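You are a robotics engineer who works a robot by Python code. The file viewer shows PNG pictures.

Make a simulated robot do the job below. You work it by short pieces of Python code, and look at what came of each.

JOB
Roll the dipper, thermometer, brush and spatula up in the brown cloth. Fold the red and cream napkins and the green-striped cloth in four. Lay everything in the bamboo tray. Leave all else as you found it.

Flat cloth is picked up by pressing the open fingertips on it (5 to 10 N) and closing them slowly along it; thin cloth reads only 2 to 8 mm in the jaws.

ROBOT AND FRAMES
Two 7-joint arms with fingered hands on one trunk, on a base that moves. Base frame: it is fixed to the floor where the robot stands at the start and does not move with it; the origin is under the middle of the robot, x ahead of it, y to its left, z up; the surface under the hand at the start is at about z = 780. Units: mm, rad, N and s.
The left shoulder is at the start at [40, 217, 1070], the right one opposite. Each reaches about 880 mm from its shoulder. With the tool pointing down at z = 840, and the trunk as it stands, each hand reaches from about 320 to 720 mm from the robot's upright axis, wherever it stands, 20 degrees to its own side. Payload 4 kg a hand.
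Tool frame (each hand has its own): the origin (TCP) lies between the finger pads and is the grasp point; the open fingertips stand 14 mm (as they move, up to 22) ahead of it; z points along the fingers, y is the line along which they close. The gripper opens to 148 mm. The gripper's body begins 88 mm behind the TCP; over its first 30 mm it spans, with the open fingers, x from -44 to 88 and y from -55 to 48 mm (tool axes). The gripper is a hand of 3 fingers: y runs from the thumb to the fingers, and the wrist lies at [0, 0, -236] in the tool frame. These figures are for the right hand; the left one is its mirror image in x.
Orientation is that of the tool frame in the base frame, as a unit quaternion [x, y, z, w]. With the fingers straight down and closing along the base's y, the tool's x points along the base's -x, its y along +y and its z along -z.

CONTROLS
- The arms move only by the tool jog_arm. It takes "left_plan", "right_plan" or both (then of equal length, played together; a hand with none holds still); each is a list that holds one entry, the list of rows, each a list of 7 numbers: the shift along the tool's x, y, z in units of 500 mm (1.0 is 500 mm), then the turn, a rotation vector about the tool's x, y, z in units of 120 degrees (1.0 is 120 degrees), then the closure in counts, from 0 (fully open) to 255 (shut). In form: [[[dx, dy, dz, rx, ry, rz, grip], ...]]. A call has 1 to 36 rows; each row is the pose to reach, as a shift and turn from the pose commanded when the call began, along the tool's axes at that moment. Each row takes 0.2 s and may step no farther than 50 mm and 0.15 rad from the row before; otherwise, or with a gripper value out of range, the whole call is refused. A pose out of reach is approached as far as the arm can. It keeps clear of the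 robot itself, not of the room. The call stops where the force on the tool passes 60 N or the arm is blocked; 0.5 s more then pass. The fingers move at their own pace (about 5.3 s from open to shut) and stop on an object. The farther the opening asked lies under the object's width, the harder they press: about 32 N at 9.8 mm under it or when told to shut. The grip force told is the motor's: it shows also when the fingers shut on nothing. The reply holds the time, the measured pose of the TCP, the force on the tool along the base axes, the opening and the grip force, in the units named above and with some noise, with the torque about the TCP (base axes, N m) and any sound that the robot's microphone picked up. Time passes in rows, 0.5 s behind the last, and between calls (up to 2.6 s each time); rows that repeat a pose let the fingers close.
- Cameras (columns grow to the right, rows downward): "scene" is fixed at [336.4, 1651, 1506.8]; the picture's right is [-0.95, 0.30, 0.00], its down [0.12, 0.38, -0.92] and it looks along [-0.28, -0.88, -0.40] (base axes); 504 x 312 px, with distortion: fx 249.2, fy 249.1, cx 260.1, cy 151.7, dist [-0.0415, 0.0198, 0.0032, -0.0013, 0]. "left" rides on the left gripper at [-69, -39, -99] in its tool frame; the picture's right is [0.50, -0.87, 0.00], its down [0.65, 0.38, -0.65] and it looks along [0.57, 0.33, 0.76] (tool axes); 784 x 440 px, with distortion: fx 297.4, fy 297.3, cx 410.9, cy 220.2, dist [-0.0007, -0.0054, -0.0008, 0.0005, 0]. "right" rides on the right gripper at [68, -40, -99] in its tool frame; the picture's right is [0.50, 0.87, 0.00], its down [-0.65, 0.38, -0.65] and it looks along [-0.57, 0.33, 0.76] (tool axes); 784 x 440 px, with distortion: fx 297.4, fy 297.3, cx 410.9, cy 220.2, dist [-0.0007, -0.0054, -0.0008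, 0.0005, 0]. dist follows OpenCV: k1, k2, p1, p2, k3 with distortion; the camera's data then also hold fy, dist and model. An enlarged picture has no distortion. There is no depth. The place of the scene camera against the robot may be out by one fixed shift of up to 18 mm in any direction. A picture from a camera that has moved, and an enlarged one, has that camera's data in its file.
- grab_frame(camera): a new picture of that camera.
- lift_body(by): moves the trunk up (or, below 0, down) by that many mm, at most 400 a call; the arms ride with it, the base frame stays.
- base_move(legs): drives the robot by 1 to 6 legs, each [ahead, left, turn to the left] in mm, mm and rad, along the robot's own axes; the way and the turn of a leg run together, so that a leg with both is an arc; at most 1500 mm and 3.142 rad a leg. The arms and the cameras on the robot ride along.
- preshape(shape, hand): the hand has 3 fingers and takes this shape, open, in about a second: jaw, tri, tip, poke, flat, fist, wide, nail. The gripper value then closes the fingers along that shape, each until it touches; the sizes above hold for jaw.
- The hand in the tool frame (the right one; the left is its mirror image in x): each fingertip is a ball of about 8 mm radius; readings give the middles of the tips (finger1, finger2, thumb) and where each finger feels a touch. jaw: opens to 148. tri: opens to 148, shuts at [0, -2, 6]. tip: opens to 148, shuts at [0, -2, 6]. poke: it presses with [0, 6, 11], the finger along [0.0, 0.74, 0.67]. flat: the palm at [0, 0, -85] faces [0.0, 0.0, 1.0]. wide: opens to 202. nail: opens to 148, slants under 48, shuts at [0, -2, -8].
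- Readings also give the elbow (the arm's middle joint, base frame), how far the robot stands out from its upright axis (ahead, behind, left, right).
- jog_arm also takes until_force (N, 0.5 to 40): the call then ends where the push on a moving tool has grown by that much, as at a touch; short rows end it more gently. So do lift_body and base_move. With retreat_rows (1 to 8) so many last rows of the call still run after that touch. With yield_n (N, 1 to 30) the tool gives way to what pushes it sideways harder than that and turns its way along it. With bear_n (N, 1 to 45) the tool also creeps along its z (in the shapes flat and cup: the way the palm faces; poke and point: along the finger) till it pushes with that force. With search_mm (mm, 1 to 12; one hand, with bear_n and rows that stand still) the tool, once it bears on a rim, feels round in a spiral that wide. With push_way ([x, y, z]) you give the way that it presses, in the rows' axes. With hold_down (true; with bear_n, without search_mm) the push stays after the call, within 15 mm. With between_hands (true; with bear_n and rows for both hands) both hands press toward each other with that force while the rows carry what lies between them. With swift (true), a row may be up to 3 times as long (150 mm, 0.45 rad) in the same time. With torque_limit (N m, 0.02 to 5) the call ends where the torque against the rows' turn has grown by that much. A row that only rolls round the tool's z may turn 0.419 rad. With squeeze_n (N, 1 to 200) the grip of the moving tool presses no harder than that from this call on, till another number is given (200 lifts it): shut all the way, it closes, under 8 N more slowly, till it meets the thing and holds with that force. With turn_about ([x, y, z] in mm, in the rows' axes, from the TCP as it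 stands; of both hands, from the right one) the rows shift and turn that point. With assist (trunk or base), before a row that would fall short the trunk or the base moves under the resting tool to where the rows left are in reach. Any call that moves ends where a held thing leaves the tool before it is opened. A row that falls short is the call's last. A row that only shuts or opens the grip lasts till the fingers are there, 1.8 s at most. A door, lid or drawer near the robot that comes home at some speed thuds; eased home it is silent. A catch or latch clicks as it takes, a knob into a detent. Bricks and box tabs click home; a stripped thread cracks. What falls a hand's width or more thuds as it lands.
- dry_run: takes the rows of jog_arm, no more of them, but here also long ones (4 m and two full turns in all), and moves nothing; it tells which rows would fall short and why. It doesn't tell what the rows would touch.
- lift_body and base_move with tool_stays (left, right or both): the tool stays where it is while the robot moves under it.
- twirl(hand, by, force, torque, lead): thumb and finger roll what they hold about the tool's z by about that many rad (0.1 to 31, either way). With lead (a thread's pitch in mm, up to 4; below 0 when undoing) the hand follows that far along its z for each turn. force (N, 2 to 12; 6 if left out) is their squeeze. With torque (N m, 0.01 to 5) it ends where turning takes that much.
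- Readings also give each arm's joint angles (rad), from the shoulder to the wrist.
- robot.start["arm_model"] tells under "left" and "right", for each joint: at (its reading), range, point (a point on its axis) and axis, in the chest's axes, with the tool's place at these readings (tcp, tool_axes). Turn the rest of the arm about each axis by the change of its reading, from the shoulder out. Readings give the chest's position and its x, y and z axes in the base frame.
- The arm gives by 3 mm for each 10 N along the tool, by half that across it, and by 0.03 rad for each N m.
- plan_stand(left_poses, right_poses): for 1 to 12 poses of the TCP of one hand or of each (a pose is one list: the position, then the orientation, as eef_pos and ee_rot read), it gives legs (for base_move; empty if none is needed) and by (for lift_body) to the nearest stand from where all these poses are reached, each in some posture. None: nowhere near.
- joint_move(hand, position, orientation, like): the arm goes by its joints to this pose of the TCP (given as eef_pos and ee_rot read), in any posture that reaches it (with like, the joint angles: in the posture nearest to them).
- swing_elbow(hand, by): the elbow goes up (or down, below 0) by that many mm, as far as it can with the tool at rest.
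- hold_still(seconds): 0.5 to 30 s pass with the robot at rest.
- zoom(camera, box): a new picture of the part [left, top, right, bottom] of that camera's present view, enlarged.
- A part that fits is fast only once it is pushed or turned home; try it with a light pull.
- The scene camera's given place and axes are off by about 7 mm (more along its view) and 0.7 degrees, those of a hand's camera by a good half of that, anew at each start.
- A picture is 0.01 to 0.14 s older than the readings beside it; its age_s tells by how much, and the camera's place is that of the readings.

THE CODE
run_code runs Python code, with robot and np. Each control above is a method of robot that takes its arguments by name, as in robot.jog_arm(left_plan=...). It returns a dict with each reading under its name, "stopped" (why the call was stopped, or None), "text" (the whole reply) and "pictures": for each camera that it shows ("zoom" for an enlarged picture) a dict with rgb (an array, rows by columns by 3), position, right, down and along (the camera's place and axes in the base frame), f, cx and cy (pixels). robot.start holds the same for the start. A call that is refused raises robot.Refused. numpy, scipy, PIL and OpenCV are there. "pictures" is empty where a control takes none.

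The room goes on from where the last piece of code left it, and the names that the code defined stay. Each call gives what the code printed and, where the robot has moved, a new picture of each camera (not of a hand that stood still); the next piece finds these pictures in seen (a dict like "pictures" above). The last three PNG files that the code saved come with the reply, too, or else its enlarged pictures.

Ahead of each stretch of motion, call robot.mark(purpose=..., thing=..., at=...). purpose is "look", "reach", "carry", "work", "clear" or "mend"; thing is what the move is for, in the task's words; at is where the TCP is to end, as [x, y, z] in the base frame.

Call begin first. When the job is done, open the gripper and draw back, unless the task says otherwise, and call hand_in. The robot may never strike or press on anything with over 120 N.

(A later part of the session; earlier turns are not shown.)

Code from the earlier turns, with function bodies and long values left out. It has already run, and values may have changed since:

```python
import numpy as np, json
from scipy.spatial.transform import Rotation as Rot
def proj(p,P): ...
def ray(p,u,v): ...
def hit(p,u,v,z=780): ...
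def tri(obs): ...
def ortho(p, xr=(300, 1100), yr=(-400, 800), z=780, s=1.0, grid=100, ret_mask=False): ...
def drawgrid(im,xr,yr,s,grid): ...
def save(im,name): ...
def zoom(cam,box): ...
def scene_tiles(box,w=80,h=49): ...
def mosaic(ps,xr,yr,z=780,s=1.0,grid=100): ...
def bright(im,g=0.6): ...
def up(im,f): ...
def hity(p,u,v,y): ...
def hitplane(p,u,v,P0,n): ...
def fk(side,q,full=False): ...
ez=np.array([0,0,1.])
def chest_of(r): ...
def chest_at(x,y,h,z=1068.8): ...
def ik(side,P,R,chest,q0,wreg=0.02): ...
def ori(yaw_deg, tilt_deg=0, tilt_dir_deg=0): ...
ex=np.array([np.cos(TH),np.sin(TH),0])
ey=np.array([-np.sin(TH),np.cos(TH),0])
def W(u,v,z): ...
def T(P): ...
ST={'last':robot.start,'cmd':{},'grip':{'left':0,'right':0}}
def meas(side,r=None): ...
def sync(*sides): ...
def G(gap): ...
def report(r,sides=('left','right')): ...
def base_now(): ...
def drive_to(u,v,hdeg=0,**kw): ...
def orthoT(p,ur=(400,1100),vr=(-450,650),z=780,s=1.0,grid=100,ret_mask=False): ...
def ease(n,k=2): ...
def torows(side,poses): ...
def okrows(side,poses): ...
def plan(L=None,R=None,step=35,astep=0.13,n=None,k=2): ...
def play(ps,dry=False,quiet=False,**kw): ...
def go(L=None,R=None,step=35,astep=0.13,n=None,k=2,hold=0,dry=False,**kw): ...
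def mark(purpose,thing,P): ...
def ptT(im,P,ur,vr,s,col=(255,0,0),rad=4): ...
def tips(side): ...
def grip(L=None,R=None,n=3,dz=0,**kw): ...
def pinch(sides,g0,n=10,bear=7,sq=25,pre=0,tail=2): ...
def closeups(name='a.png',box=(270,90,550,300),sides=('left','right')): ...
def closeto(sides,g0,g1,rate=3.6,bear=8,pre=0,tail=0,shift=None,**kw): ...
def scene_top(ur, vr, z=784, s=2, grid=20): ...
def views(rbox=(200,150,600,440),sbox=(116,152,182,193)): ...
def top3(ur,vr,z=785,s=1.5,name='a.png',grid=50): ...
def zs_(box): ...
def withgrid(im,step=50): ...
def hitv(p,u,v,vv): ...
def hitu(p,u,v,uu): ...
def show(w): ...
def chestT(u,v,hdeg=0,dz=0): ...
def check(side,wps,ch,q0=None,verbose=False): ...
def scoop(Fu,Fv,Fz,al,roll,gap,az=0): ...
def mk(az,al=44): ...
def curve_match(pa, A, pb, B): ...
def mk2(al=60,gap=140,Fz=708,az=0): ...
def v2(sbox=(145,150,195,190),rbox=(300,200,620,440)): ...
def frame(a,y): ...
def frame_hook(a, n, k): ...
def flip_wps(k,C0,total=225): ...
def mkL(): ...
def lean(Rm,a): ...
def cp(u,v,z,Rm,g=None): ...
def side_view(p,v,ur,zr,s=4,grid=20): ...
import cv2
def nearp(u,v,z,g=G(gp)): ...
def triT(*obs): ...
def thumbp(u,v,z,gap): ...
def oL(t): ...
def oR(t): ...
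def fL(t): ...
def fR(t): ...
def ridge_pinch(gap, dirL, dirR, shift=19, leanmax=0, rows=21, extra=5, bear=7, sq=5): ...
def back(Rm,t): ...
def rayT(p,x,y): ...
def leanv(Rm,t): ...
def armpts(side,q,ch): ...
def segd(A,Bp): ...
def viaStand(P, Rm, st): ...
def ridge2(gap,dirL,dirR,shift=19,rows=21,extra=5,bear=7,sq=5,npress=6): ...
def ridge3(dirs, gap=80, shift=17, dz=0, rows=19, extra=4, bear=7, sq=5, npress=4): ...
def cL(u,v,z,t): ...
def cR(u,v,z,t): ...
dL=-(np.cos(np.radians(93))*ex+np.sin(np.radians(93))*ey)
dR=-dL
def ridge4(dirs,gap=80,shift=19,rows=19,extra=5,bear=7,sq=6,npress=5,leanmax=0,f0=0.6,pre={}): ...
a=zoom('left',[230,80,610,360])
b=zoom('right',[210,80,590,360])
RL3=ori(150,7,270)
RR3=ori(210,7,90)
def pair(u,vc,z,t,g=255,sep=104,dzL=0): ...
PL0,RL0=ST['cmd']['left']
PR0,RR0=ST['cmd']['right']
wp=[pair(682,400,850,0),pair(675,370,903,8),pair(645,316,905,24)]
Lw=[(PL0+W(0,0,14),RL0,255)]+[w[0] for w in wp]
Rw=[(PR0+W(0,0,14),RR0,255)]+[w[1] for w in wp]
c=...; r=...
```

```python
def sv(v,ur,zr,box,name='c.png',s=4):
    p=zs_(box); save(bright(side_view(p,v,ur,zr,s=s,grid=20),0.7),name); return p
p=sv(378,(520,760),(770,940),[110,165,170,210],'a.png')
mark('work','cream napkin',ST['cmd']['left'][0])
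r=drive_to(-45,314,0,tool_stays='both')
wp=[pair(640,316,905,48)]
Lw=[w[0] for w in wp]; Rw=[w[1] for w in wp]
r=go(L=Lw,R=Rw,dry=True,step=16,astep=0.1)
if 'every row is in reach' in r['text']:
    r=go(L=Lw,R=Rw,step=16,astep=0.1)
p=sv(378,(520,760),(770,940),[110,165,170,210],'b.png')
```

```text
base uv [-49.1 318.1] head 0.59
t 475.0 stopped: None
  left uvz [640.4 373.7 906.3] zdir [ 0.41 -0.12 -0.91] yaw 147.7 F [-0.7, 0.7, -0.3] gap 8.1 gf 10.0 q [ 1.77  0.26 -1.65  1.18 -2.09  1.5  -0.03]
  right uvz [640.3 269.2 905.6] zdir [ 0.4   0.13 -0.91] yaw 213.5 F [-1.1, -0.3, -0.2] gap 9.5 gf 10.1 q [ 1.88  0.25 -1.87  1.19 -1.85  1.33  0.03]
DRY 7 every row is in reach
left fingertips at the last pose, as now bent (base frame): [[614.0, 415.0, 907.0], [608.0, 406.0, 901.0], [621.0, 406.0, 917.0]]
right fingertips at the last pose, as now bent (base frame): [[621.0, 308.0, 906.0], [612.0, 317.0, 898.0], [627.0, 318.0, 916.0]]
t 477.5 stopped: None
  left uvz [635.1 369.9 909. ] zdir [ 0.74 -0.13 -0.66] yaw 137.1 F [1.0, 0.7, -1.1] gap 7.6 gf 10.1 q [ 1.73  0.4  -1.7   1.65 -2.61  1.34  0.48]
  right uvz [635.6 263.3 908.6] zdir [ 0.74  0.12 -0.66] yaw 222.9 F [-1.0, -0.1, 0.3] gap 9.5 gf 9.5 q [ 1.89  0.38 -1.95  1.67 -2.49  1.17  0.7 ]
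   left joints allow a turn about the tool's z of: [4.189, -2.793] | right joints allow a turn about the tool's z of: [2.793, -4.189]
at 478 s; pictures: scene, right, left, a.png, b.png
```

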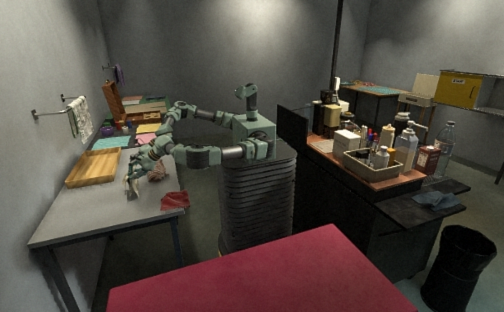

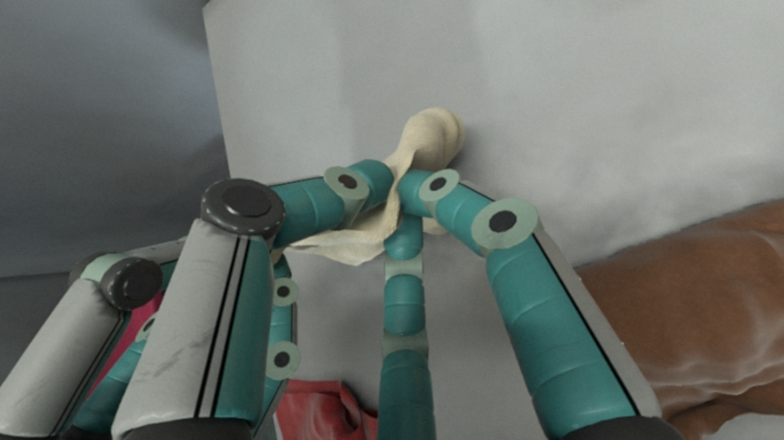

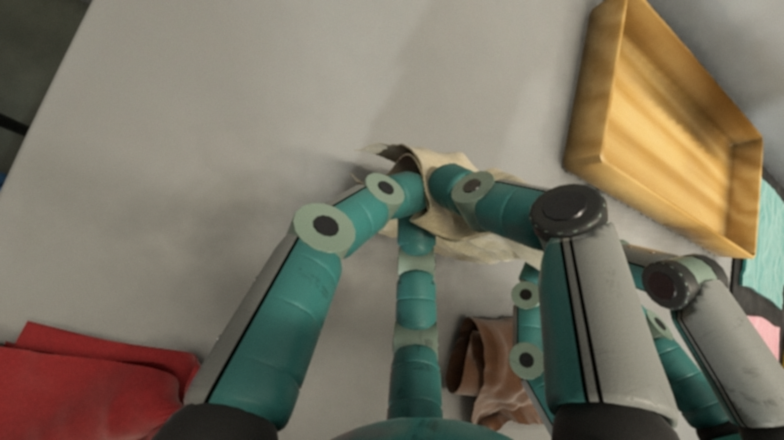

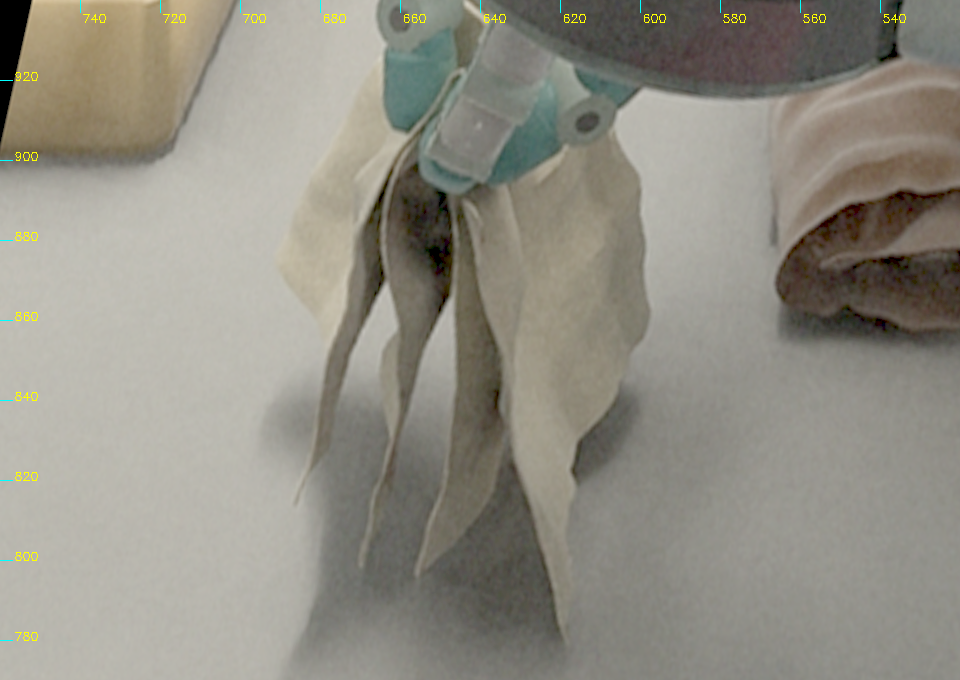

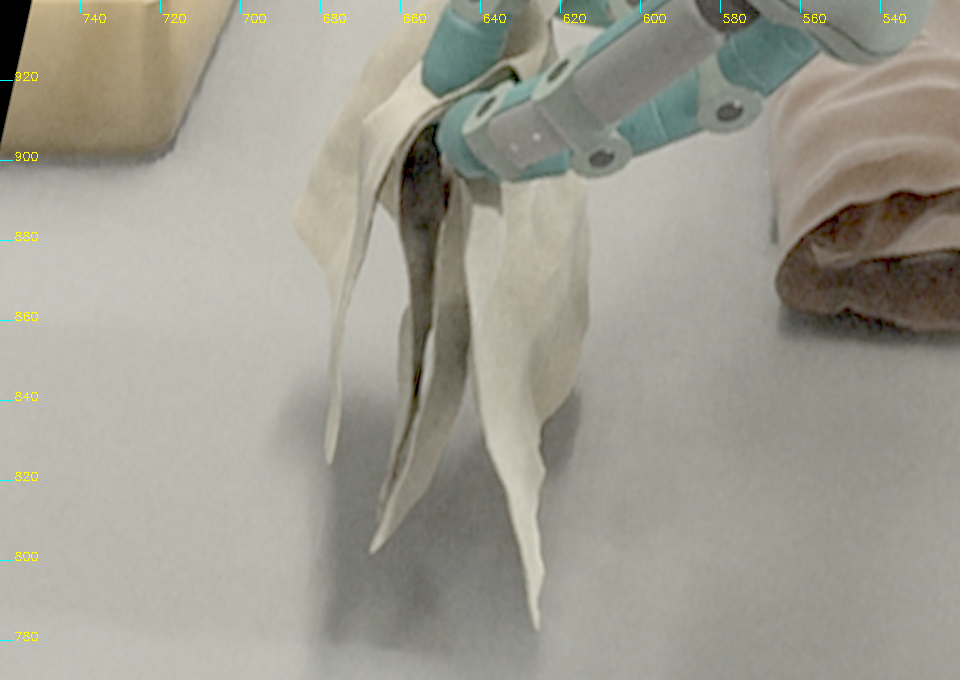

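```python
wp=[pair(618,318,899,48),pair(592,318,885,46),pair(565,318,864,42)]
Lw=[w[0] for w in wp]; Rw=[w[1] for w in wp]
mark('work','cream napkin',W(414,370,815))
r=go(L=Lw,R=Rw,step=18,astep=0.1)
p=sv(378,(480,720),(770,900),[110,165,180,210],'b.png')
```

```text
t 479.5 stopped: None
  left uvz [560.3 372.1 868.2] zdir [ 0.66 -0.12 -0.74] yaw 140.3 F [1.0, 0.6, -0.5] gap 7.3 gf 10.3 q [ 1.72  0.45 -1.73  1.9  -2.65  1.48  0.6 ]
  right uvz [560.7 266.2 867.8] zdir [ 0.66  0.12 -0.74] yaw 219.4 F [-0.7, -0.9, 0.5] gap 9.5 gf 9.9 q [ 1.9   0.41 -1.98  1.91 -2.53  1.28  0.83]
   left joints allow a turn about the tool's z of: [4.363, -2.618] | right joints allow a turn about the tool's z of: [2.618, -4.363]
at 480 s; pictures: scene, right, left, b.png
```

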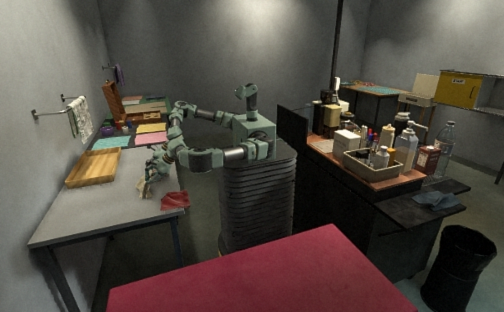

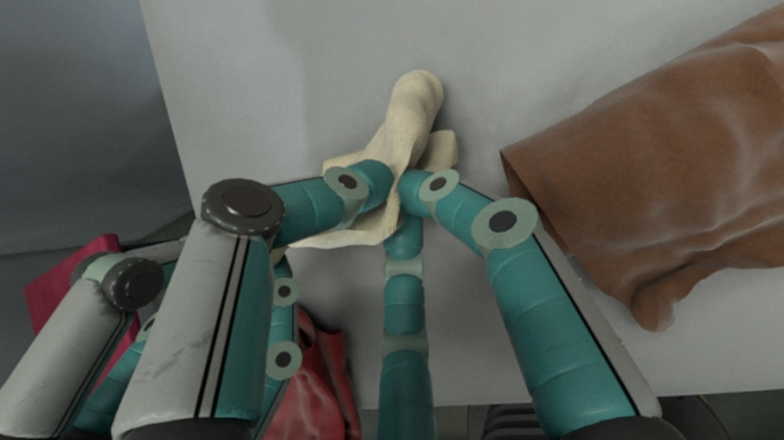

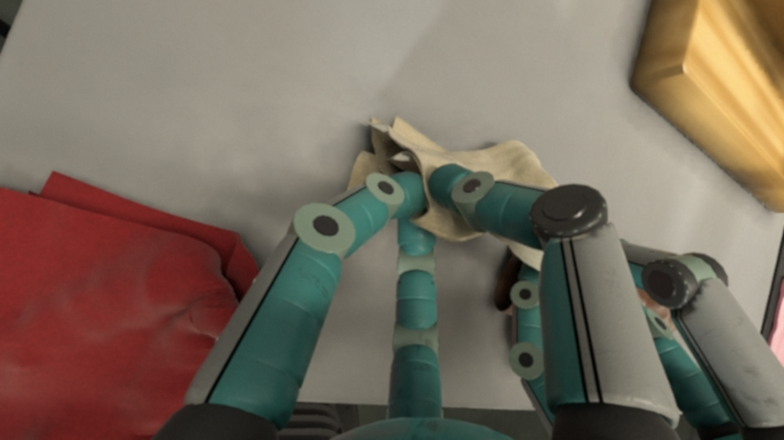

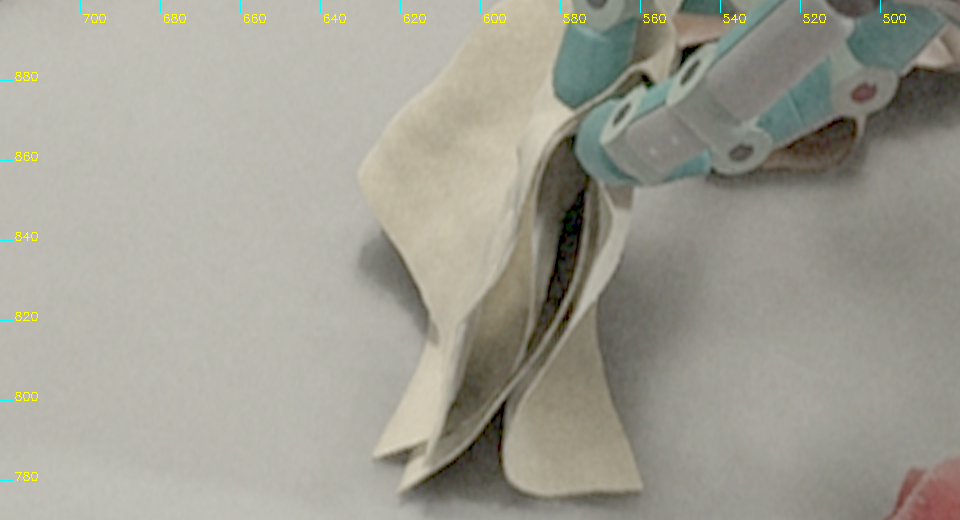

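```python
a=zoom('left',[290,70,590,290]); b=zoom('right',[290,50,590,270])
save(bright(np.hstack([a['rgb'],b['rgb']]),0.65),'b.png')
c=zs_([125,172,180,207]); save(bright(cv2.resize(c['rgb'],None,fx=2.5,fy=2.5,interpolation=cv2.INTER_CUBIC),0.7),'c.png')
top3((460,720),(180,460),783,2,'a.png')
```

```text
at 480 s; pictures: b.png, c.png, a.png
```

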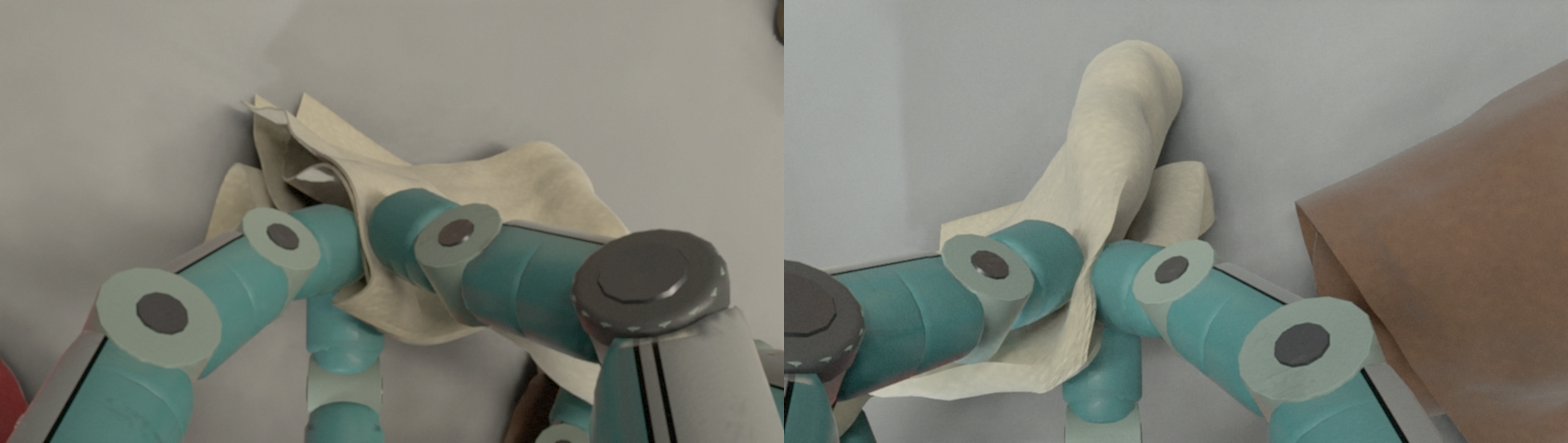

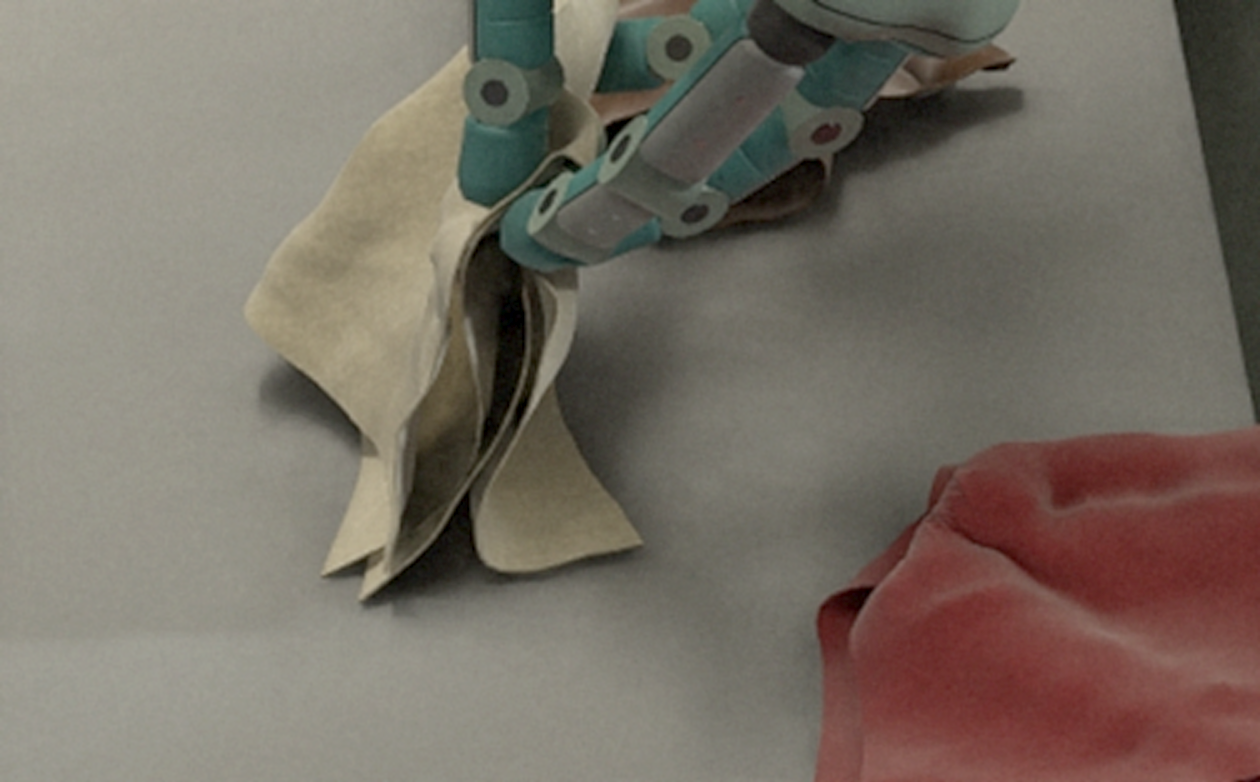

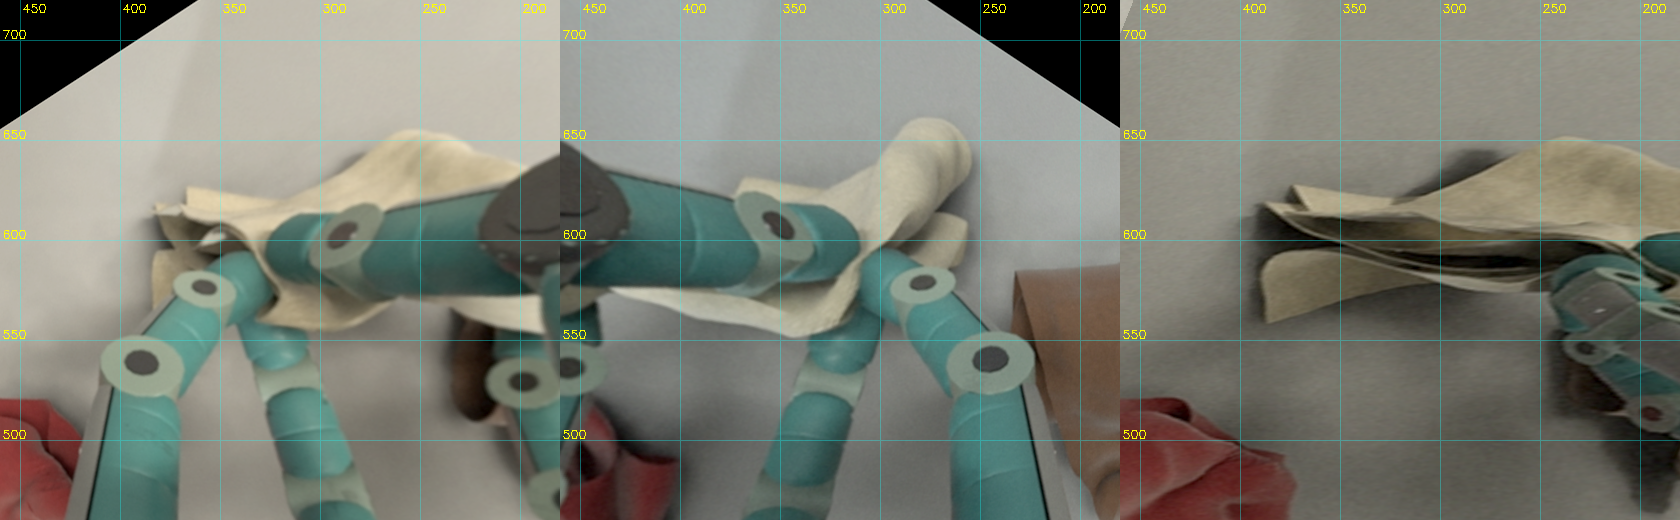

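```python
wp=[pair(520,317,862,42),pair(480,316,846,38),pair(445,315,825,32),pair(418,315,808,26,dzL=4)]
Lw=[w[0] for w in wp]; Rw=[w[1] for w in wp]
r=go(L=Lw,R=Rw,dry=True,step=16,astep=0.1)
if 'every row is in reach' in r['text']:
    r=go(L=Lw,R=Rw,step=16,astep=0.1)
    c=zs_([140,172,205,212]); save(bright(cv2.resize(c['rgb'],None,fx=2.5,fy=2.5,interpolation=cv2.INTER_CUBIC),0.7),'c.png')
    top3((340,640),(180,560),788,1.6,'a.png')
```

```text
DRY 12 every row is in reach
left fingertips at the last pose, as now bent (base frame): [[393.0, 399.0, 813.0], [385.0, 390.0, 810.0], [403.0, 389.0, 820.0]]
right fingertips at the last pose, as now bent (base frame): [[400.0, 292.0, 808.0], [389.0, 301.0, 804.0], [410.0, 301.0, 815.0]]
t 482.5 stopped: None
  left uvz [415.  369.1 817.7] zdir [ 0.43 -0.12 -0.89] yaw 146.4 F [0.3, 0.4, -0.5] gap 7.3 gf 10.4 q [ 1.69  0.47 -1.73  2.24 -2.54  1.67  0.77]
  right uvz [415.1 263.1 813. ] zdir [ 0.43  0.12 -0.89] yaw 213.5 F [0.0, -0.1, 0.0] gap 9.5 gf 9.4 q [ 1.86  0.44 -1.96  2.25 -2.44  1.44  0.98]
   left joints allow a turn about the tool's z of: [4.538, -2.618] | right joints allow a turn about the tool's z of: [2.618, -4.712]
at 483 s; pictures: scene, right, left, c.png, a.png
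```

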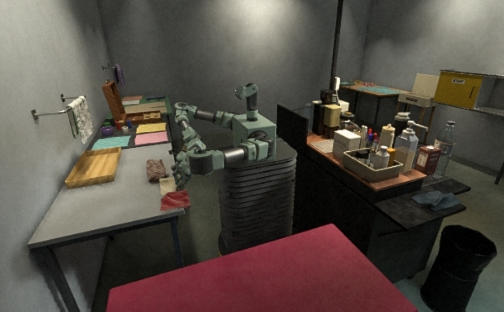

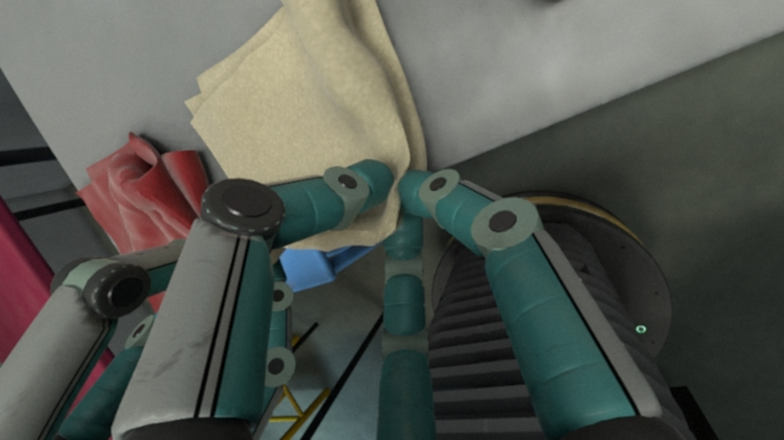

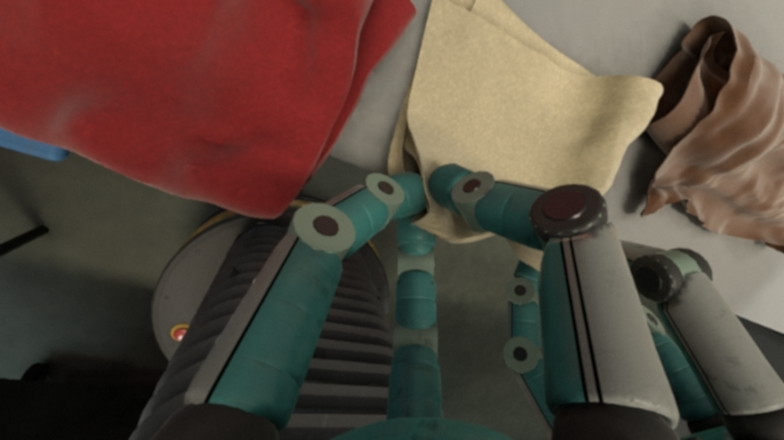

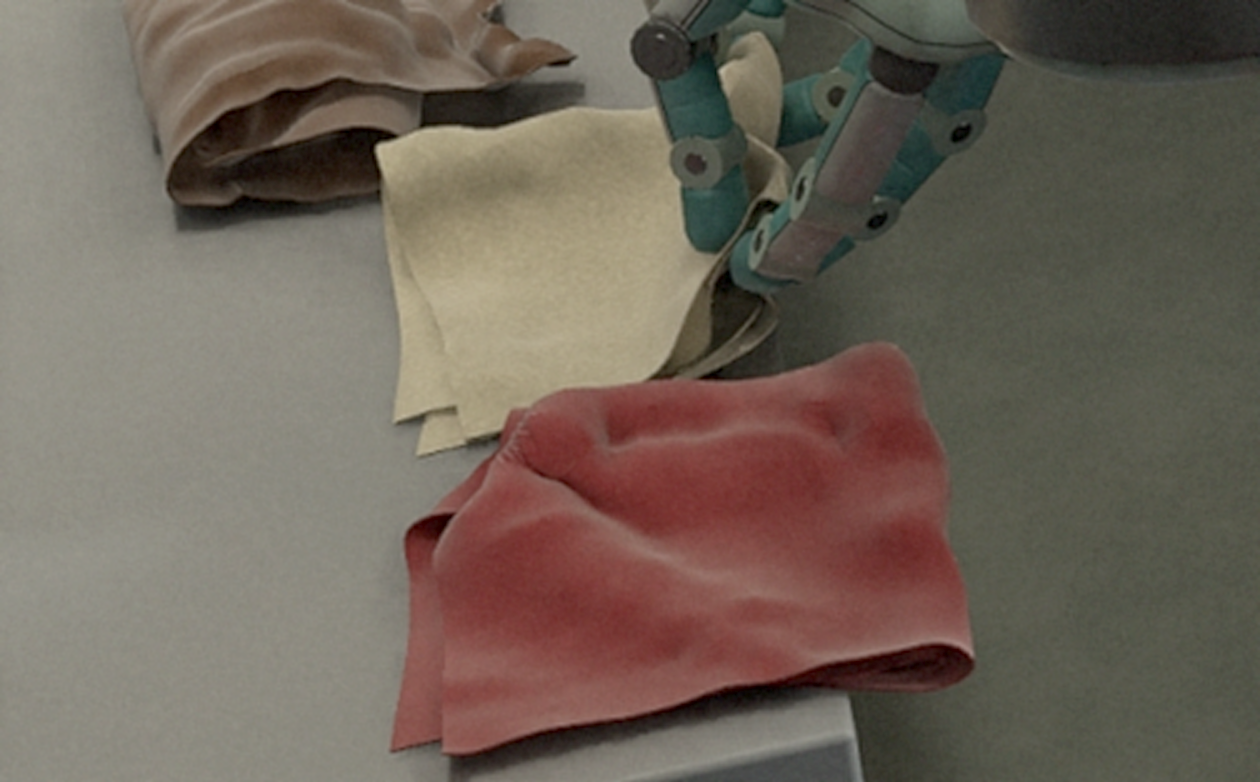

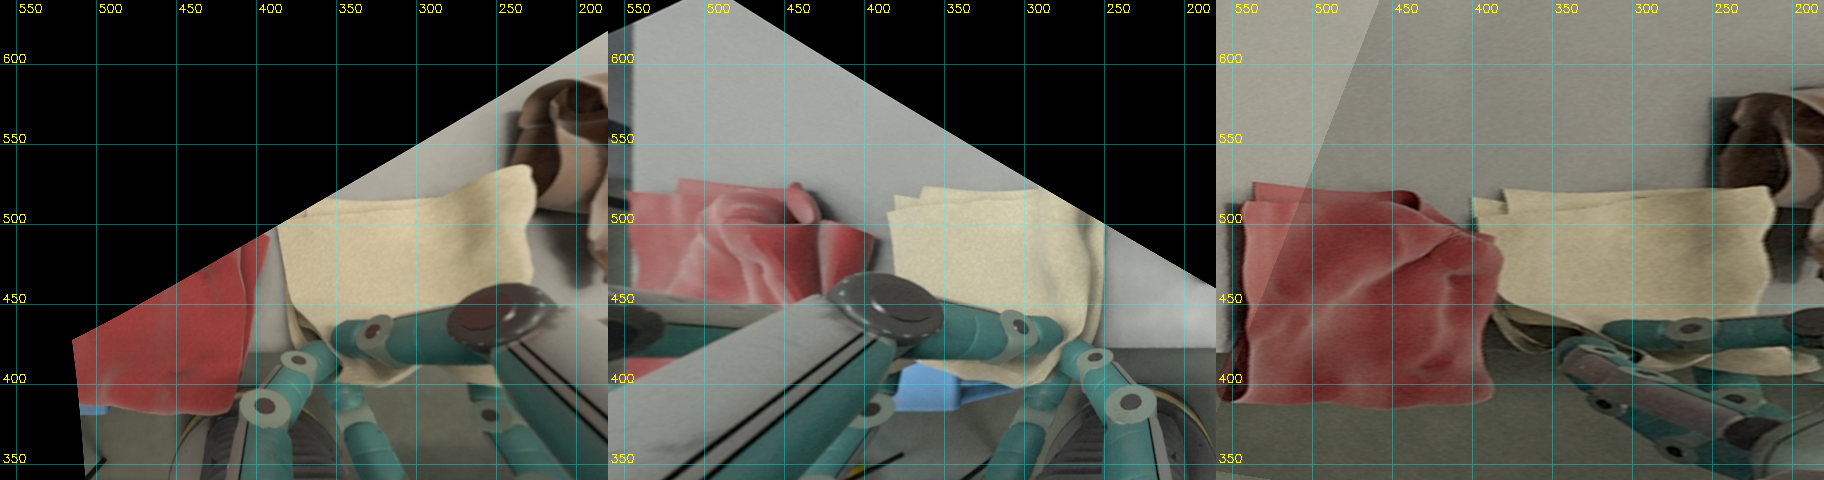

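```python
PL0,RL0=ST['cmd']['left']; PR0,RR0=ST['cmd']['right']
mark('clear','cream napkin',PL0+W(-22,40,60))
r=go(L=[(PL0+W(0,1,1),RL0,G(28)),(PL0+W(-2,3,4),RL0,G(50)),(PL0+W(-20,24,15),RL0,G(56)),(PL0+W(-22,40,60),RL0,G(60))],
     R=[(PR0+W(0,-1,0),RR0,G(28)),(PR0+W(-2,-3,1),RR0,G(50)),(PR0+W(-18,-28,10),RR0,G(56)),(PR0+W(-20,-42,60),RR0,G(60))],step=20)
c=zs_([140,172,205,212]); save(bright(cv2.resize(c['rgb'],None,fx=2.5,fy=2.5,interpolation=cv2.INTER_CUBIC),0.7),'c.png')
top3((340,640),(180,560),790,1.6,'a.png')
z=zs_([25,80,120,150]); save(bright(cv2.resize(z['rgb'],None,fx=2.5,fy=2.5,interpolation=cv2.INTER_CUBIC),0.7),'b.png')
```

```text
t 487.4 stopped: None
  left uvz [393.2 409.5 876.9] zdir [ 0.43 -0.12 -0.89] yaw 146.4 F [0.0, 0.2, -0.5] gap 59.4 gf 0.0 q [ 1.82  0.6  -1.65  2.35 -2.38  1.71  0.7 ]
  right uvz [394.9 221.3 872.2] zdir [ 0.43  0.12 -0.89] yaw 213.5 F [-0.4, -0.1, 0.0] gap 58.5 gf 0.0 q [ 2.02  0.58 -1.91  2.36 -2.27  1.45  0.89]
   left joints allow a turn about the tool's z of: [4.363, -2.793] | right joints allow a turn about the tool's z of: [2.793, -4.363]
at 488 s; pictures: scene, right, left, c.png, a.png, b.png
```

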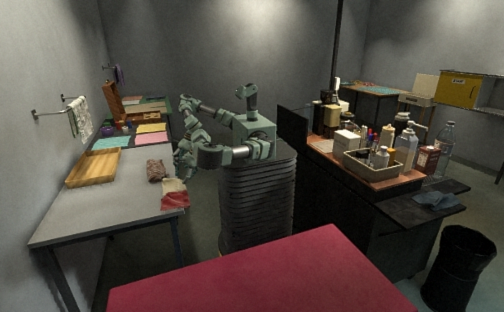

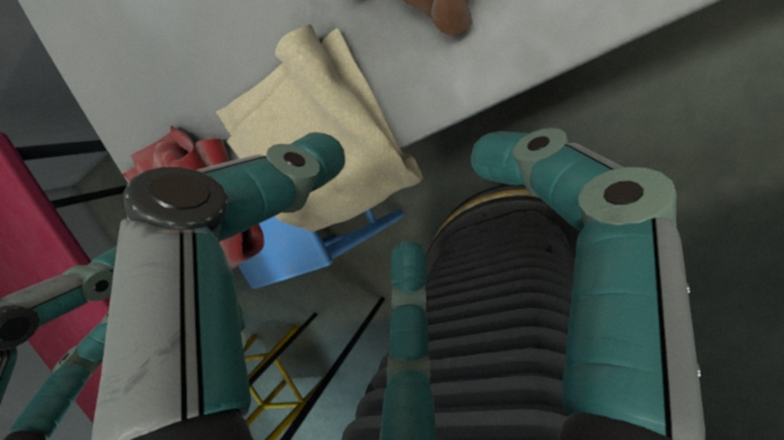

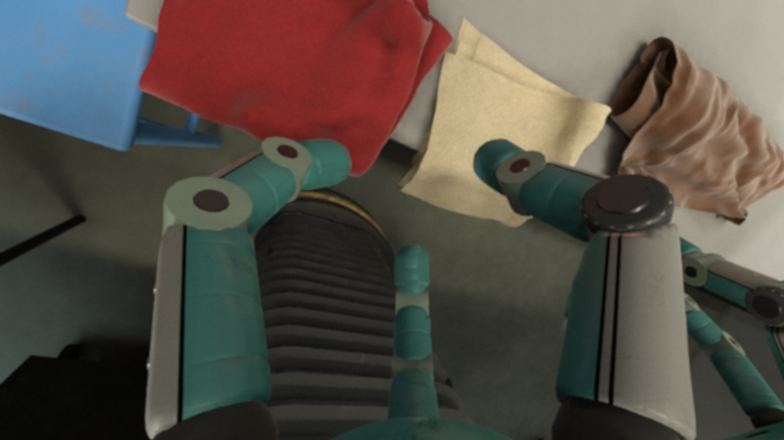

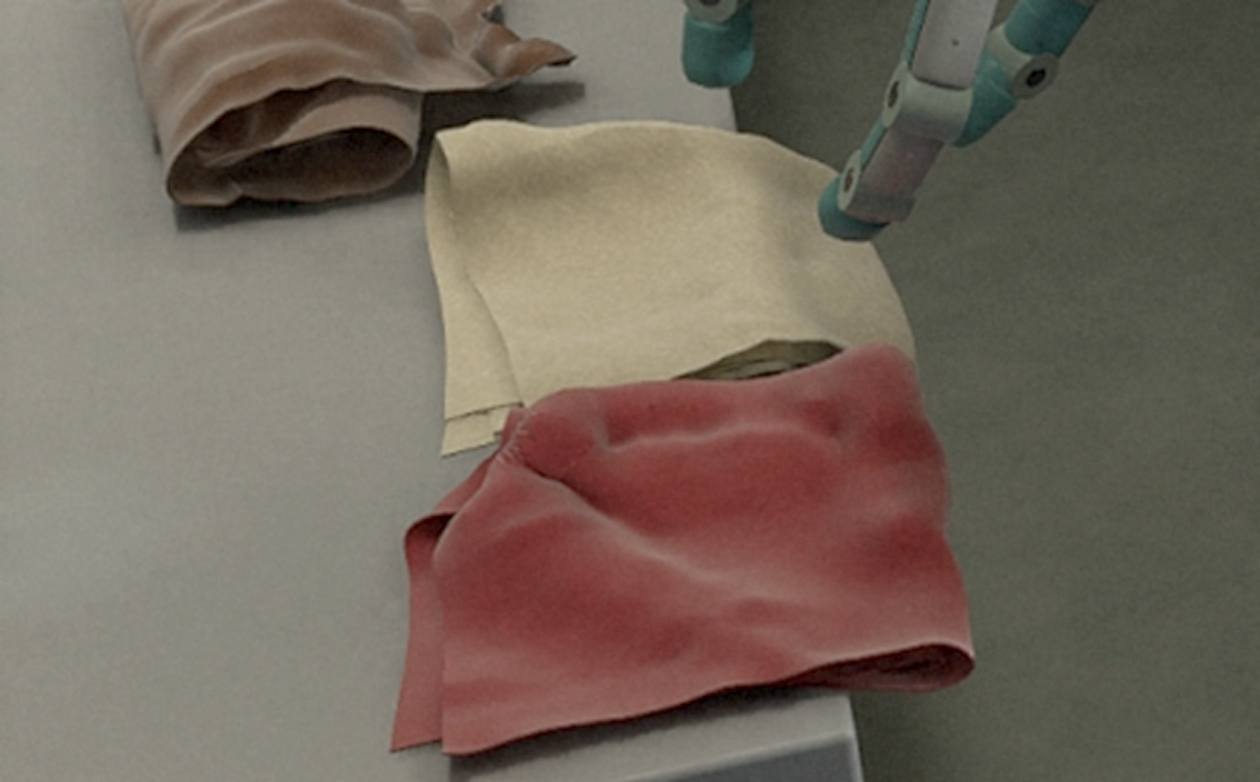

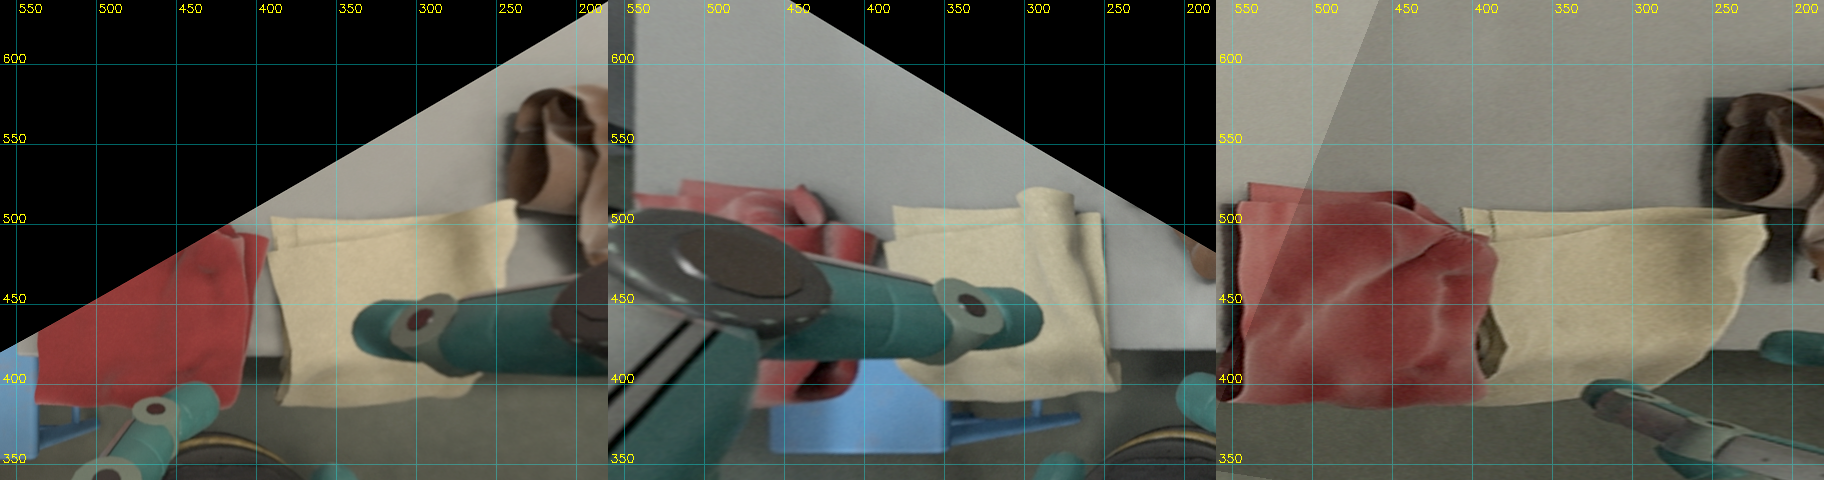

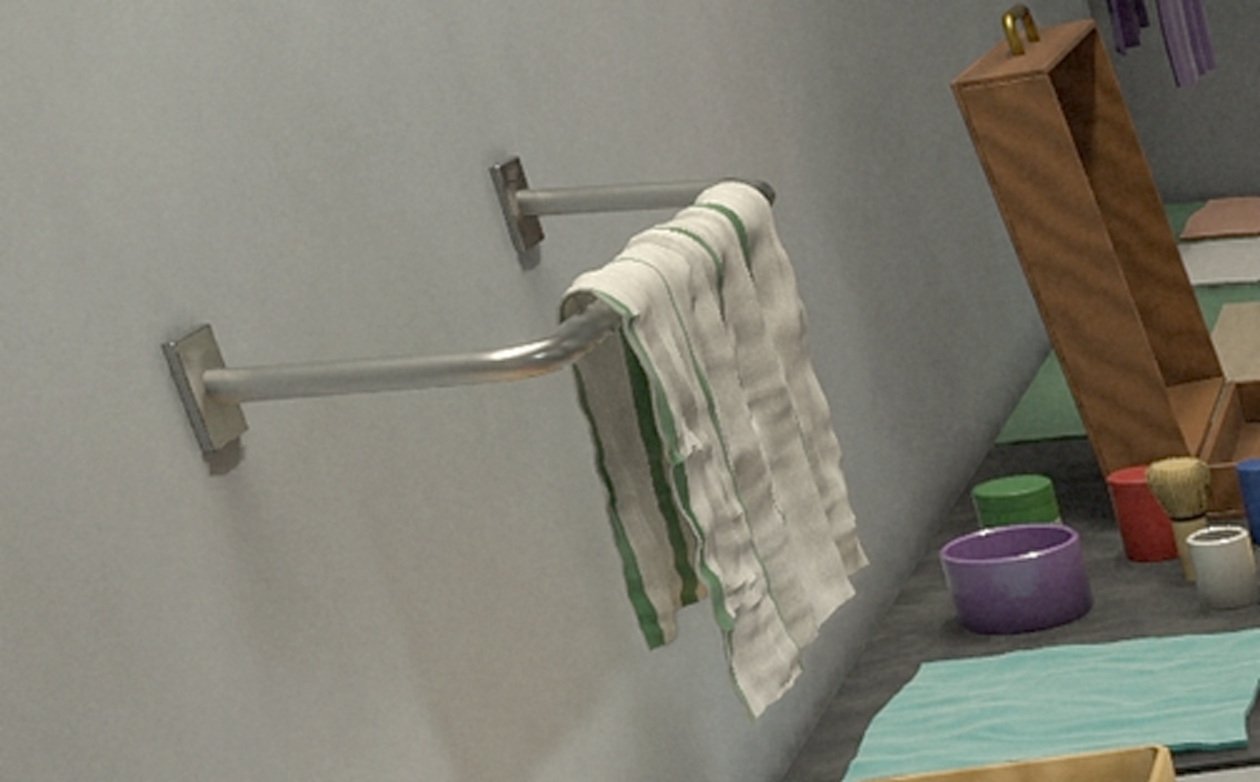

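```python
def sideR(side,a,pitch=0):
    # fingers point ahead and inward by a degrees; thumb on the wall side; pitch turns the whole hand about v (top toward the wall)
    s=1 if side=='left' else -1; a=np.radians(a)
    z=np.cos(a)*ex-s*np.sin(a)*ey; y=-np.sin(a)*ex-s*np.cos(a)*ey
    Rm=np.stack([np.cross(y,z),y,z],1)
    return Rot.from_rotvec(ey*np.radians(pitch)).as_matrix()@Rm
ch=chestT(140,-125,0,-35)
for side,s in(('left',1),('right',-1)):
    wp=[(W(600,-125+s*165,950),sideR(side,40,45)),(W(790,-125+s*165,1005),sideR(side,55)),(W(915,-125+s*115,1005),sideR(side,55)),(W(800,-125+s*115,1080),sideR(side,52,35)),(W(680,-125+s*115,1220),sideR(side,48,70)),(W(600,-125+s*115,1290),sideR(side,45,90))]
    print(side,check(side,wp,ch,verbose=True))
ch=chestT(20,-240,0,-35)
for side,s in(('left',1),('right',-1)):
    wp=[(W(480,-240+s*115,1290),sideR(side,45,90)),(W(370,-240+s*115,1080),sideR(side,45,90)),(W(670,-240+s*115,1000),sideR(side,45,85)),(W(450,-240+s*115,820),sideR(side,35,80))]
    print(side,check(side,wp,ch,verbose=True,q0=[2.2,0.5,-1.6,1.5,-1.5,1.6,2*s*s]))
top3((340,640),(180,560),790,1.6,'a.png')
```

```text
[ 1.4   1.22 -1.2   2.36 -2.01  0.94  2.25] 0.0 0.0 elbow [ 330.  425. 1021.]
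   [ 0.93  0.75 -0.58  1.59 -1.43  0.77  0.65] 0.0 0.0 elbow [419. 328. 890.]
   [ 1.2   0.39 -0.62  0.89 -1.39  0.96  0.2 ] 0.0 0.0 elbow [511. 213. 936.]
   [ 1.4   0.65 -0.8   1.45 -1.81  1.23  1.42] 0.0 0.0 elbow [ 484.  294. 1005.]
   [ 1.92  0.59 -0.98  1.23 -1.74  1.92  1.74] 0.0 0.0 elbow [ 472.  273. 1161.]
   [ 2.18  0.49 -1.13  0.96 -1.7   2.35  1.73] 0.0 0.0 elbow [ 447.  239. 1238.]
left (np.float64(0.0), np.float64(0.16))
   [ 1.71  1.24 -1.57  2.36 -1.98  0.79  2.34] 0.0 0.0 elbow [ 325. -678. 1056.]
   [ 1.73  0.94 -1.92  1.59 -2.37 -0.45  2.65] 0.0 0.0 elbow [ 418. -619. 1063.]
   [ 1.67  0.5  -1.99  0.89 -2.33 -0.77  2.97] 0.0 0.0 elbow [ 512. -495. 1058.]
   [ 2.34  0.61 -2.54  1.69 -1.83 -0.34  2.97] 19.1 0.16 elbow [ 419. -536. 1233.]
   [ 2.35  0.64 -1.85  1.23 -0.94  1.47  1.62] 0.0 0.0 elbow [ 406. -537. 1247.]
   [ 2.49  0.5  -1.91  0.97 -0.97  2.04  1.61] 0.0 0.0 elbow [ 389. -493. 1295.]
right (np.float64(34.8), np.float64(0.03))
   [ 2.34  0.52 -1.53  0.96 -1.3   2.15  1.71] 0.0 0.0 elbow [ 297.  133. 1266.]
   [ 2.07  1.02 -1.45  2.09 -1.13  1.38  2.35] 0.0 0.0 elbow [ 248.  271. 1144.]
   [ 1.8   0.47 -1.62  0.83 -1.25  1.66  1.41] 0.0 0.0 elbow [ 391.  113. 1112.]
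   [ 1.46  0.97 -1.52  2.18 -1.86  1.11  2.4 ] 0.0 0.0 elbow [ 291.  260. 1012.]
left (np.float64(0.0), np.float64(0.33))
   [ 2.34  0.52 -1.53  0.97 -1.3   2.15  1.71] 0.0 0.0 elbow [ 297. -613. 1266.]
   [ 2.07  1.01 -1.45  2.09 -1.14  1.38  2.35] 0.0 0.0 elbow [ 249. -752. 1144.]
   [ 1.8   0.46 -1.62  0.84 -1.25  1.66  1.41] 0.0 0.0 elbow [ 391. -594. 1112.]
   [ 1.46  0.96 -1.52  2.18 -1.86  1.11  2.4 ] 0.0 0.0 elbow [ 291. -740. 1011.]
right (np.float64(0.0), np.float64(0.33))
at 488 s; pictures: a.png
```

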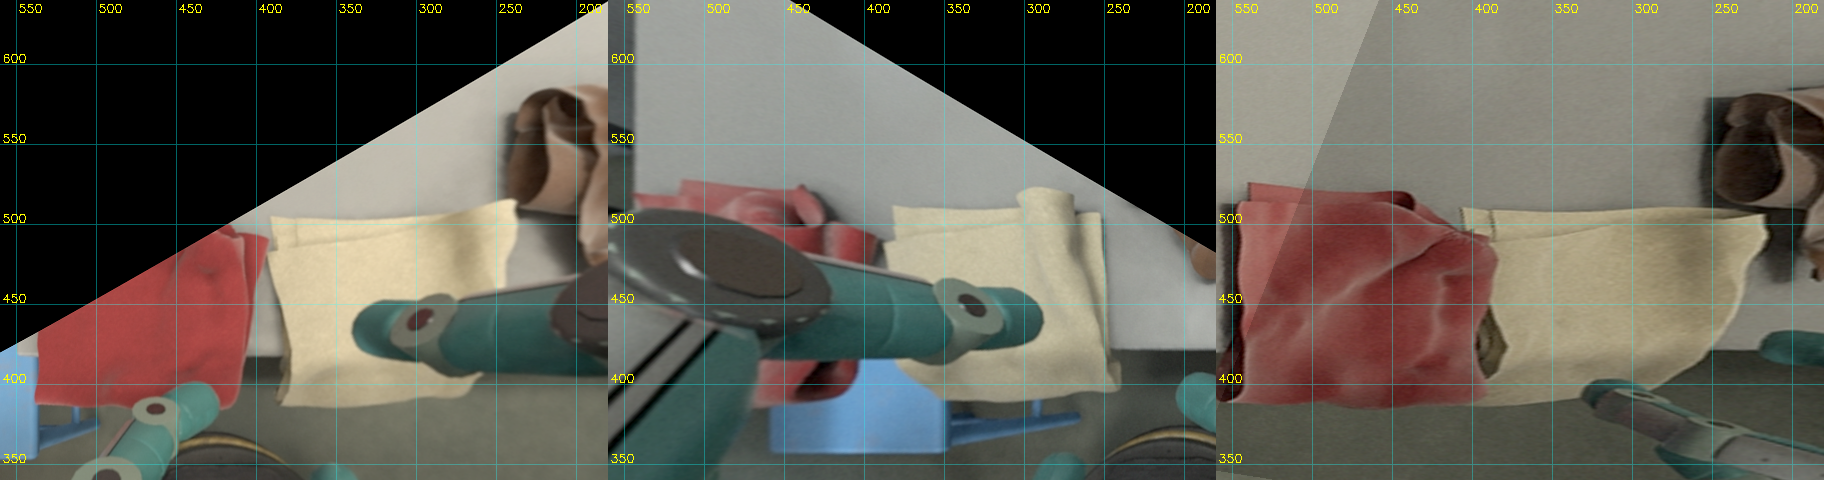

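```python
def sideR(side,a,pitch=0,phi=0):
    s=1 if side=='left' else -1; a=np.radians(a)
    z=np.cos(a)*ex-s*np.sin(a)*ey; y=-np.sin(a)*ex-s*np.cos(a)*ey
    Rm=np.stack([np.cross(y,z),y,z],1)
    Rm=Rot.from_rotvec(ex*np.radians(s*phi)).as_matrix()@Rm
    return Rot.from_rotvec(ey*np.radians(pitch)).as_matrix()@Rm
print(T(sideR('left',60,0,20)[:,2]),T(sideR('right',60,0,20)[:,2]))
stT=(145,-125,0)
PL,RL_=viaStand(W(810,55,1010),sideR('left',60,0,20),stT); PR,RR_=viaStand(W(810,-305,1010),sideR('right',60,0,20),stT)
Lw=[(W(450,430,940),back(ori(150,20,270),22),G(60)),(PL,RL_,G(60))]; Rw=[(W(450,200,940),back(ori(210,20,90),22),G(60)),(PR,RR_,G(60))]
ps=plan(Lw,Rw)
for s in ps: print(s,check(s,ps[s][::2]+[ps[s][-1]],chest_of(ST['last']),verbose=True))
r=play(ps,dry=True)
```

```text
[ 0.5  -0.81 -0.3 ] [ 0.5   0.81 -0.3 ]
   [ 1.81  0.63 -1.63  2.3  -2.33  1.67  0.64] 0.0 0.0 elbow [ 293.  725. 1109.]
   [ 1.8   0.74 -1.5   2.12 -2.1   1.55  0.38] 0.0 0.0 elbow [ 270.  759. 1102.]
   [ 1.72  0.81 -1.39  1.93 -1.93  1.45  0.26] 0.0 0.0 elbow [ 258.  778. 1082.]
   [ 1.64  0.84 -1.29  1.78 -1.79  1.36  0.25] 0.0 0.0 elbow [ 252.  788. 1062.]
   [ 1.55  0.85 -1.19  1.63 -1.66  1.27  0.27] 0.0 0.0 elbow [ 250.  791. 1042.]
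   [ 1.46  0.84 -1.1   1.52 -1.54  1.18  0.31] 0.0 0.0 elbow [ 250.  790. 1021.]
   [ 1.36  0.83 -1.    1.44 -1.44  1.07  0.39] 0.0 0.0 elbow [249. 789. 997.]
   [ 1.31  0.83 -0.96  1.41 -1.39  1.01  0.44] 0.0 0.0 elbow [248. 787. 984.]
   [ 1.31  0.83 -0.96  1.41 -1.39  1.01  0.44] 0.0 0.0 elbow [248. 787. 984.]
left (np.float64(0.0), np.float64(0.22))
   [ 2.02  0.62 -1.9   2.32 -2.22  1.41  0.81] 0.0 0.0 elbow [ 283.  -88. 1163.]
   [ 2.02  0.76 -1.79  2.14 -1.96  1.31  0.49] 0.0 0.0 elbow [ 258. -127. 1153.]
   [ 1.95  0.84 -1.7   1.96 -1.76  1.23  0.33] 0.0 0.0 elbow [ 248. -149. 1129.]
   [ 1.86  0.88 -1.61  1.8  -1.59  1.15  0.29] 0.0 0.0 elbow [ 244. -160. 1107.]
   [ 1.76  0.9  -1.52  1.65 -1.44  1.08  0.28] 0.0 0.0 elbow [ 245. -164. 1085.]
   [ 1.66  0.9  -1.43  1.54 -1.3   0.99  0.3 ] 0.0 0.0 elbow [ 248. -165. 1062.]
   [ 1.55  0.89 -1.34  1.45 -1.16  0.89  0.35] 0.0 0.0 elbow [ 251. -163. 1037.]
   [ 1.49  0.88 -1.29  1.42 -1.1   0.82  0.38] 0.0 0.0 elbow [ 253. -161. 1024.]
   [ 1.49  0.88 -1.29  1.42 -1.1   0.82  0.38] 0.0 0.0 elbow [ 253. -161. 1024.]
right (np.float64(0.0), np.float64(0.2))
DRY 15 every row is in reach
left fingertips at the last pose, as now bent (base frame): [[563.0, 544.0, 974.0], [565.0, 522.0, 1036.0], [611.0, 564.0, 1015.0]]
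right fingertips at the last pose, as now bent (base frame): [[592.0, 191.0, 975.0], [590.0, 213.0, 1035.0], [642.0, 180.0, 1014.0]]
at 488 s; pictures: scene
```

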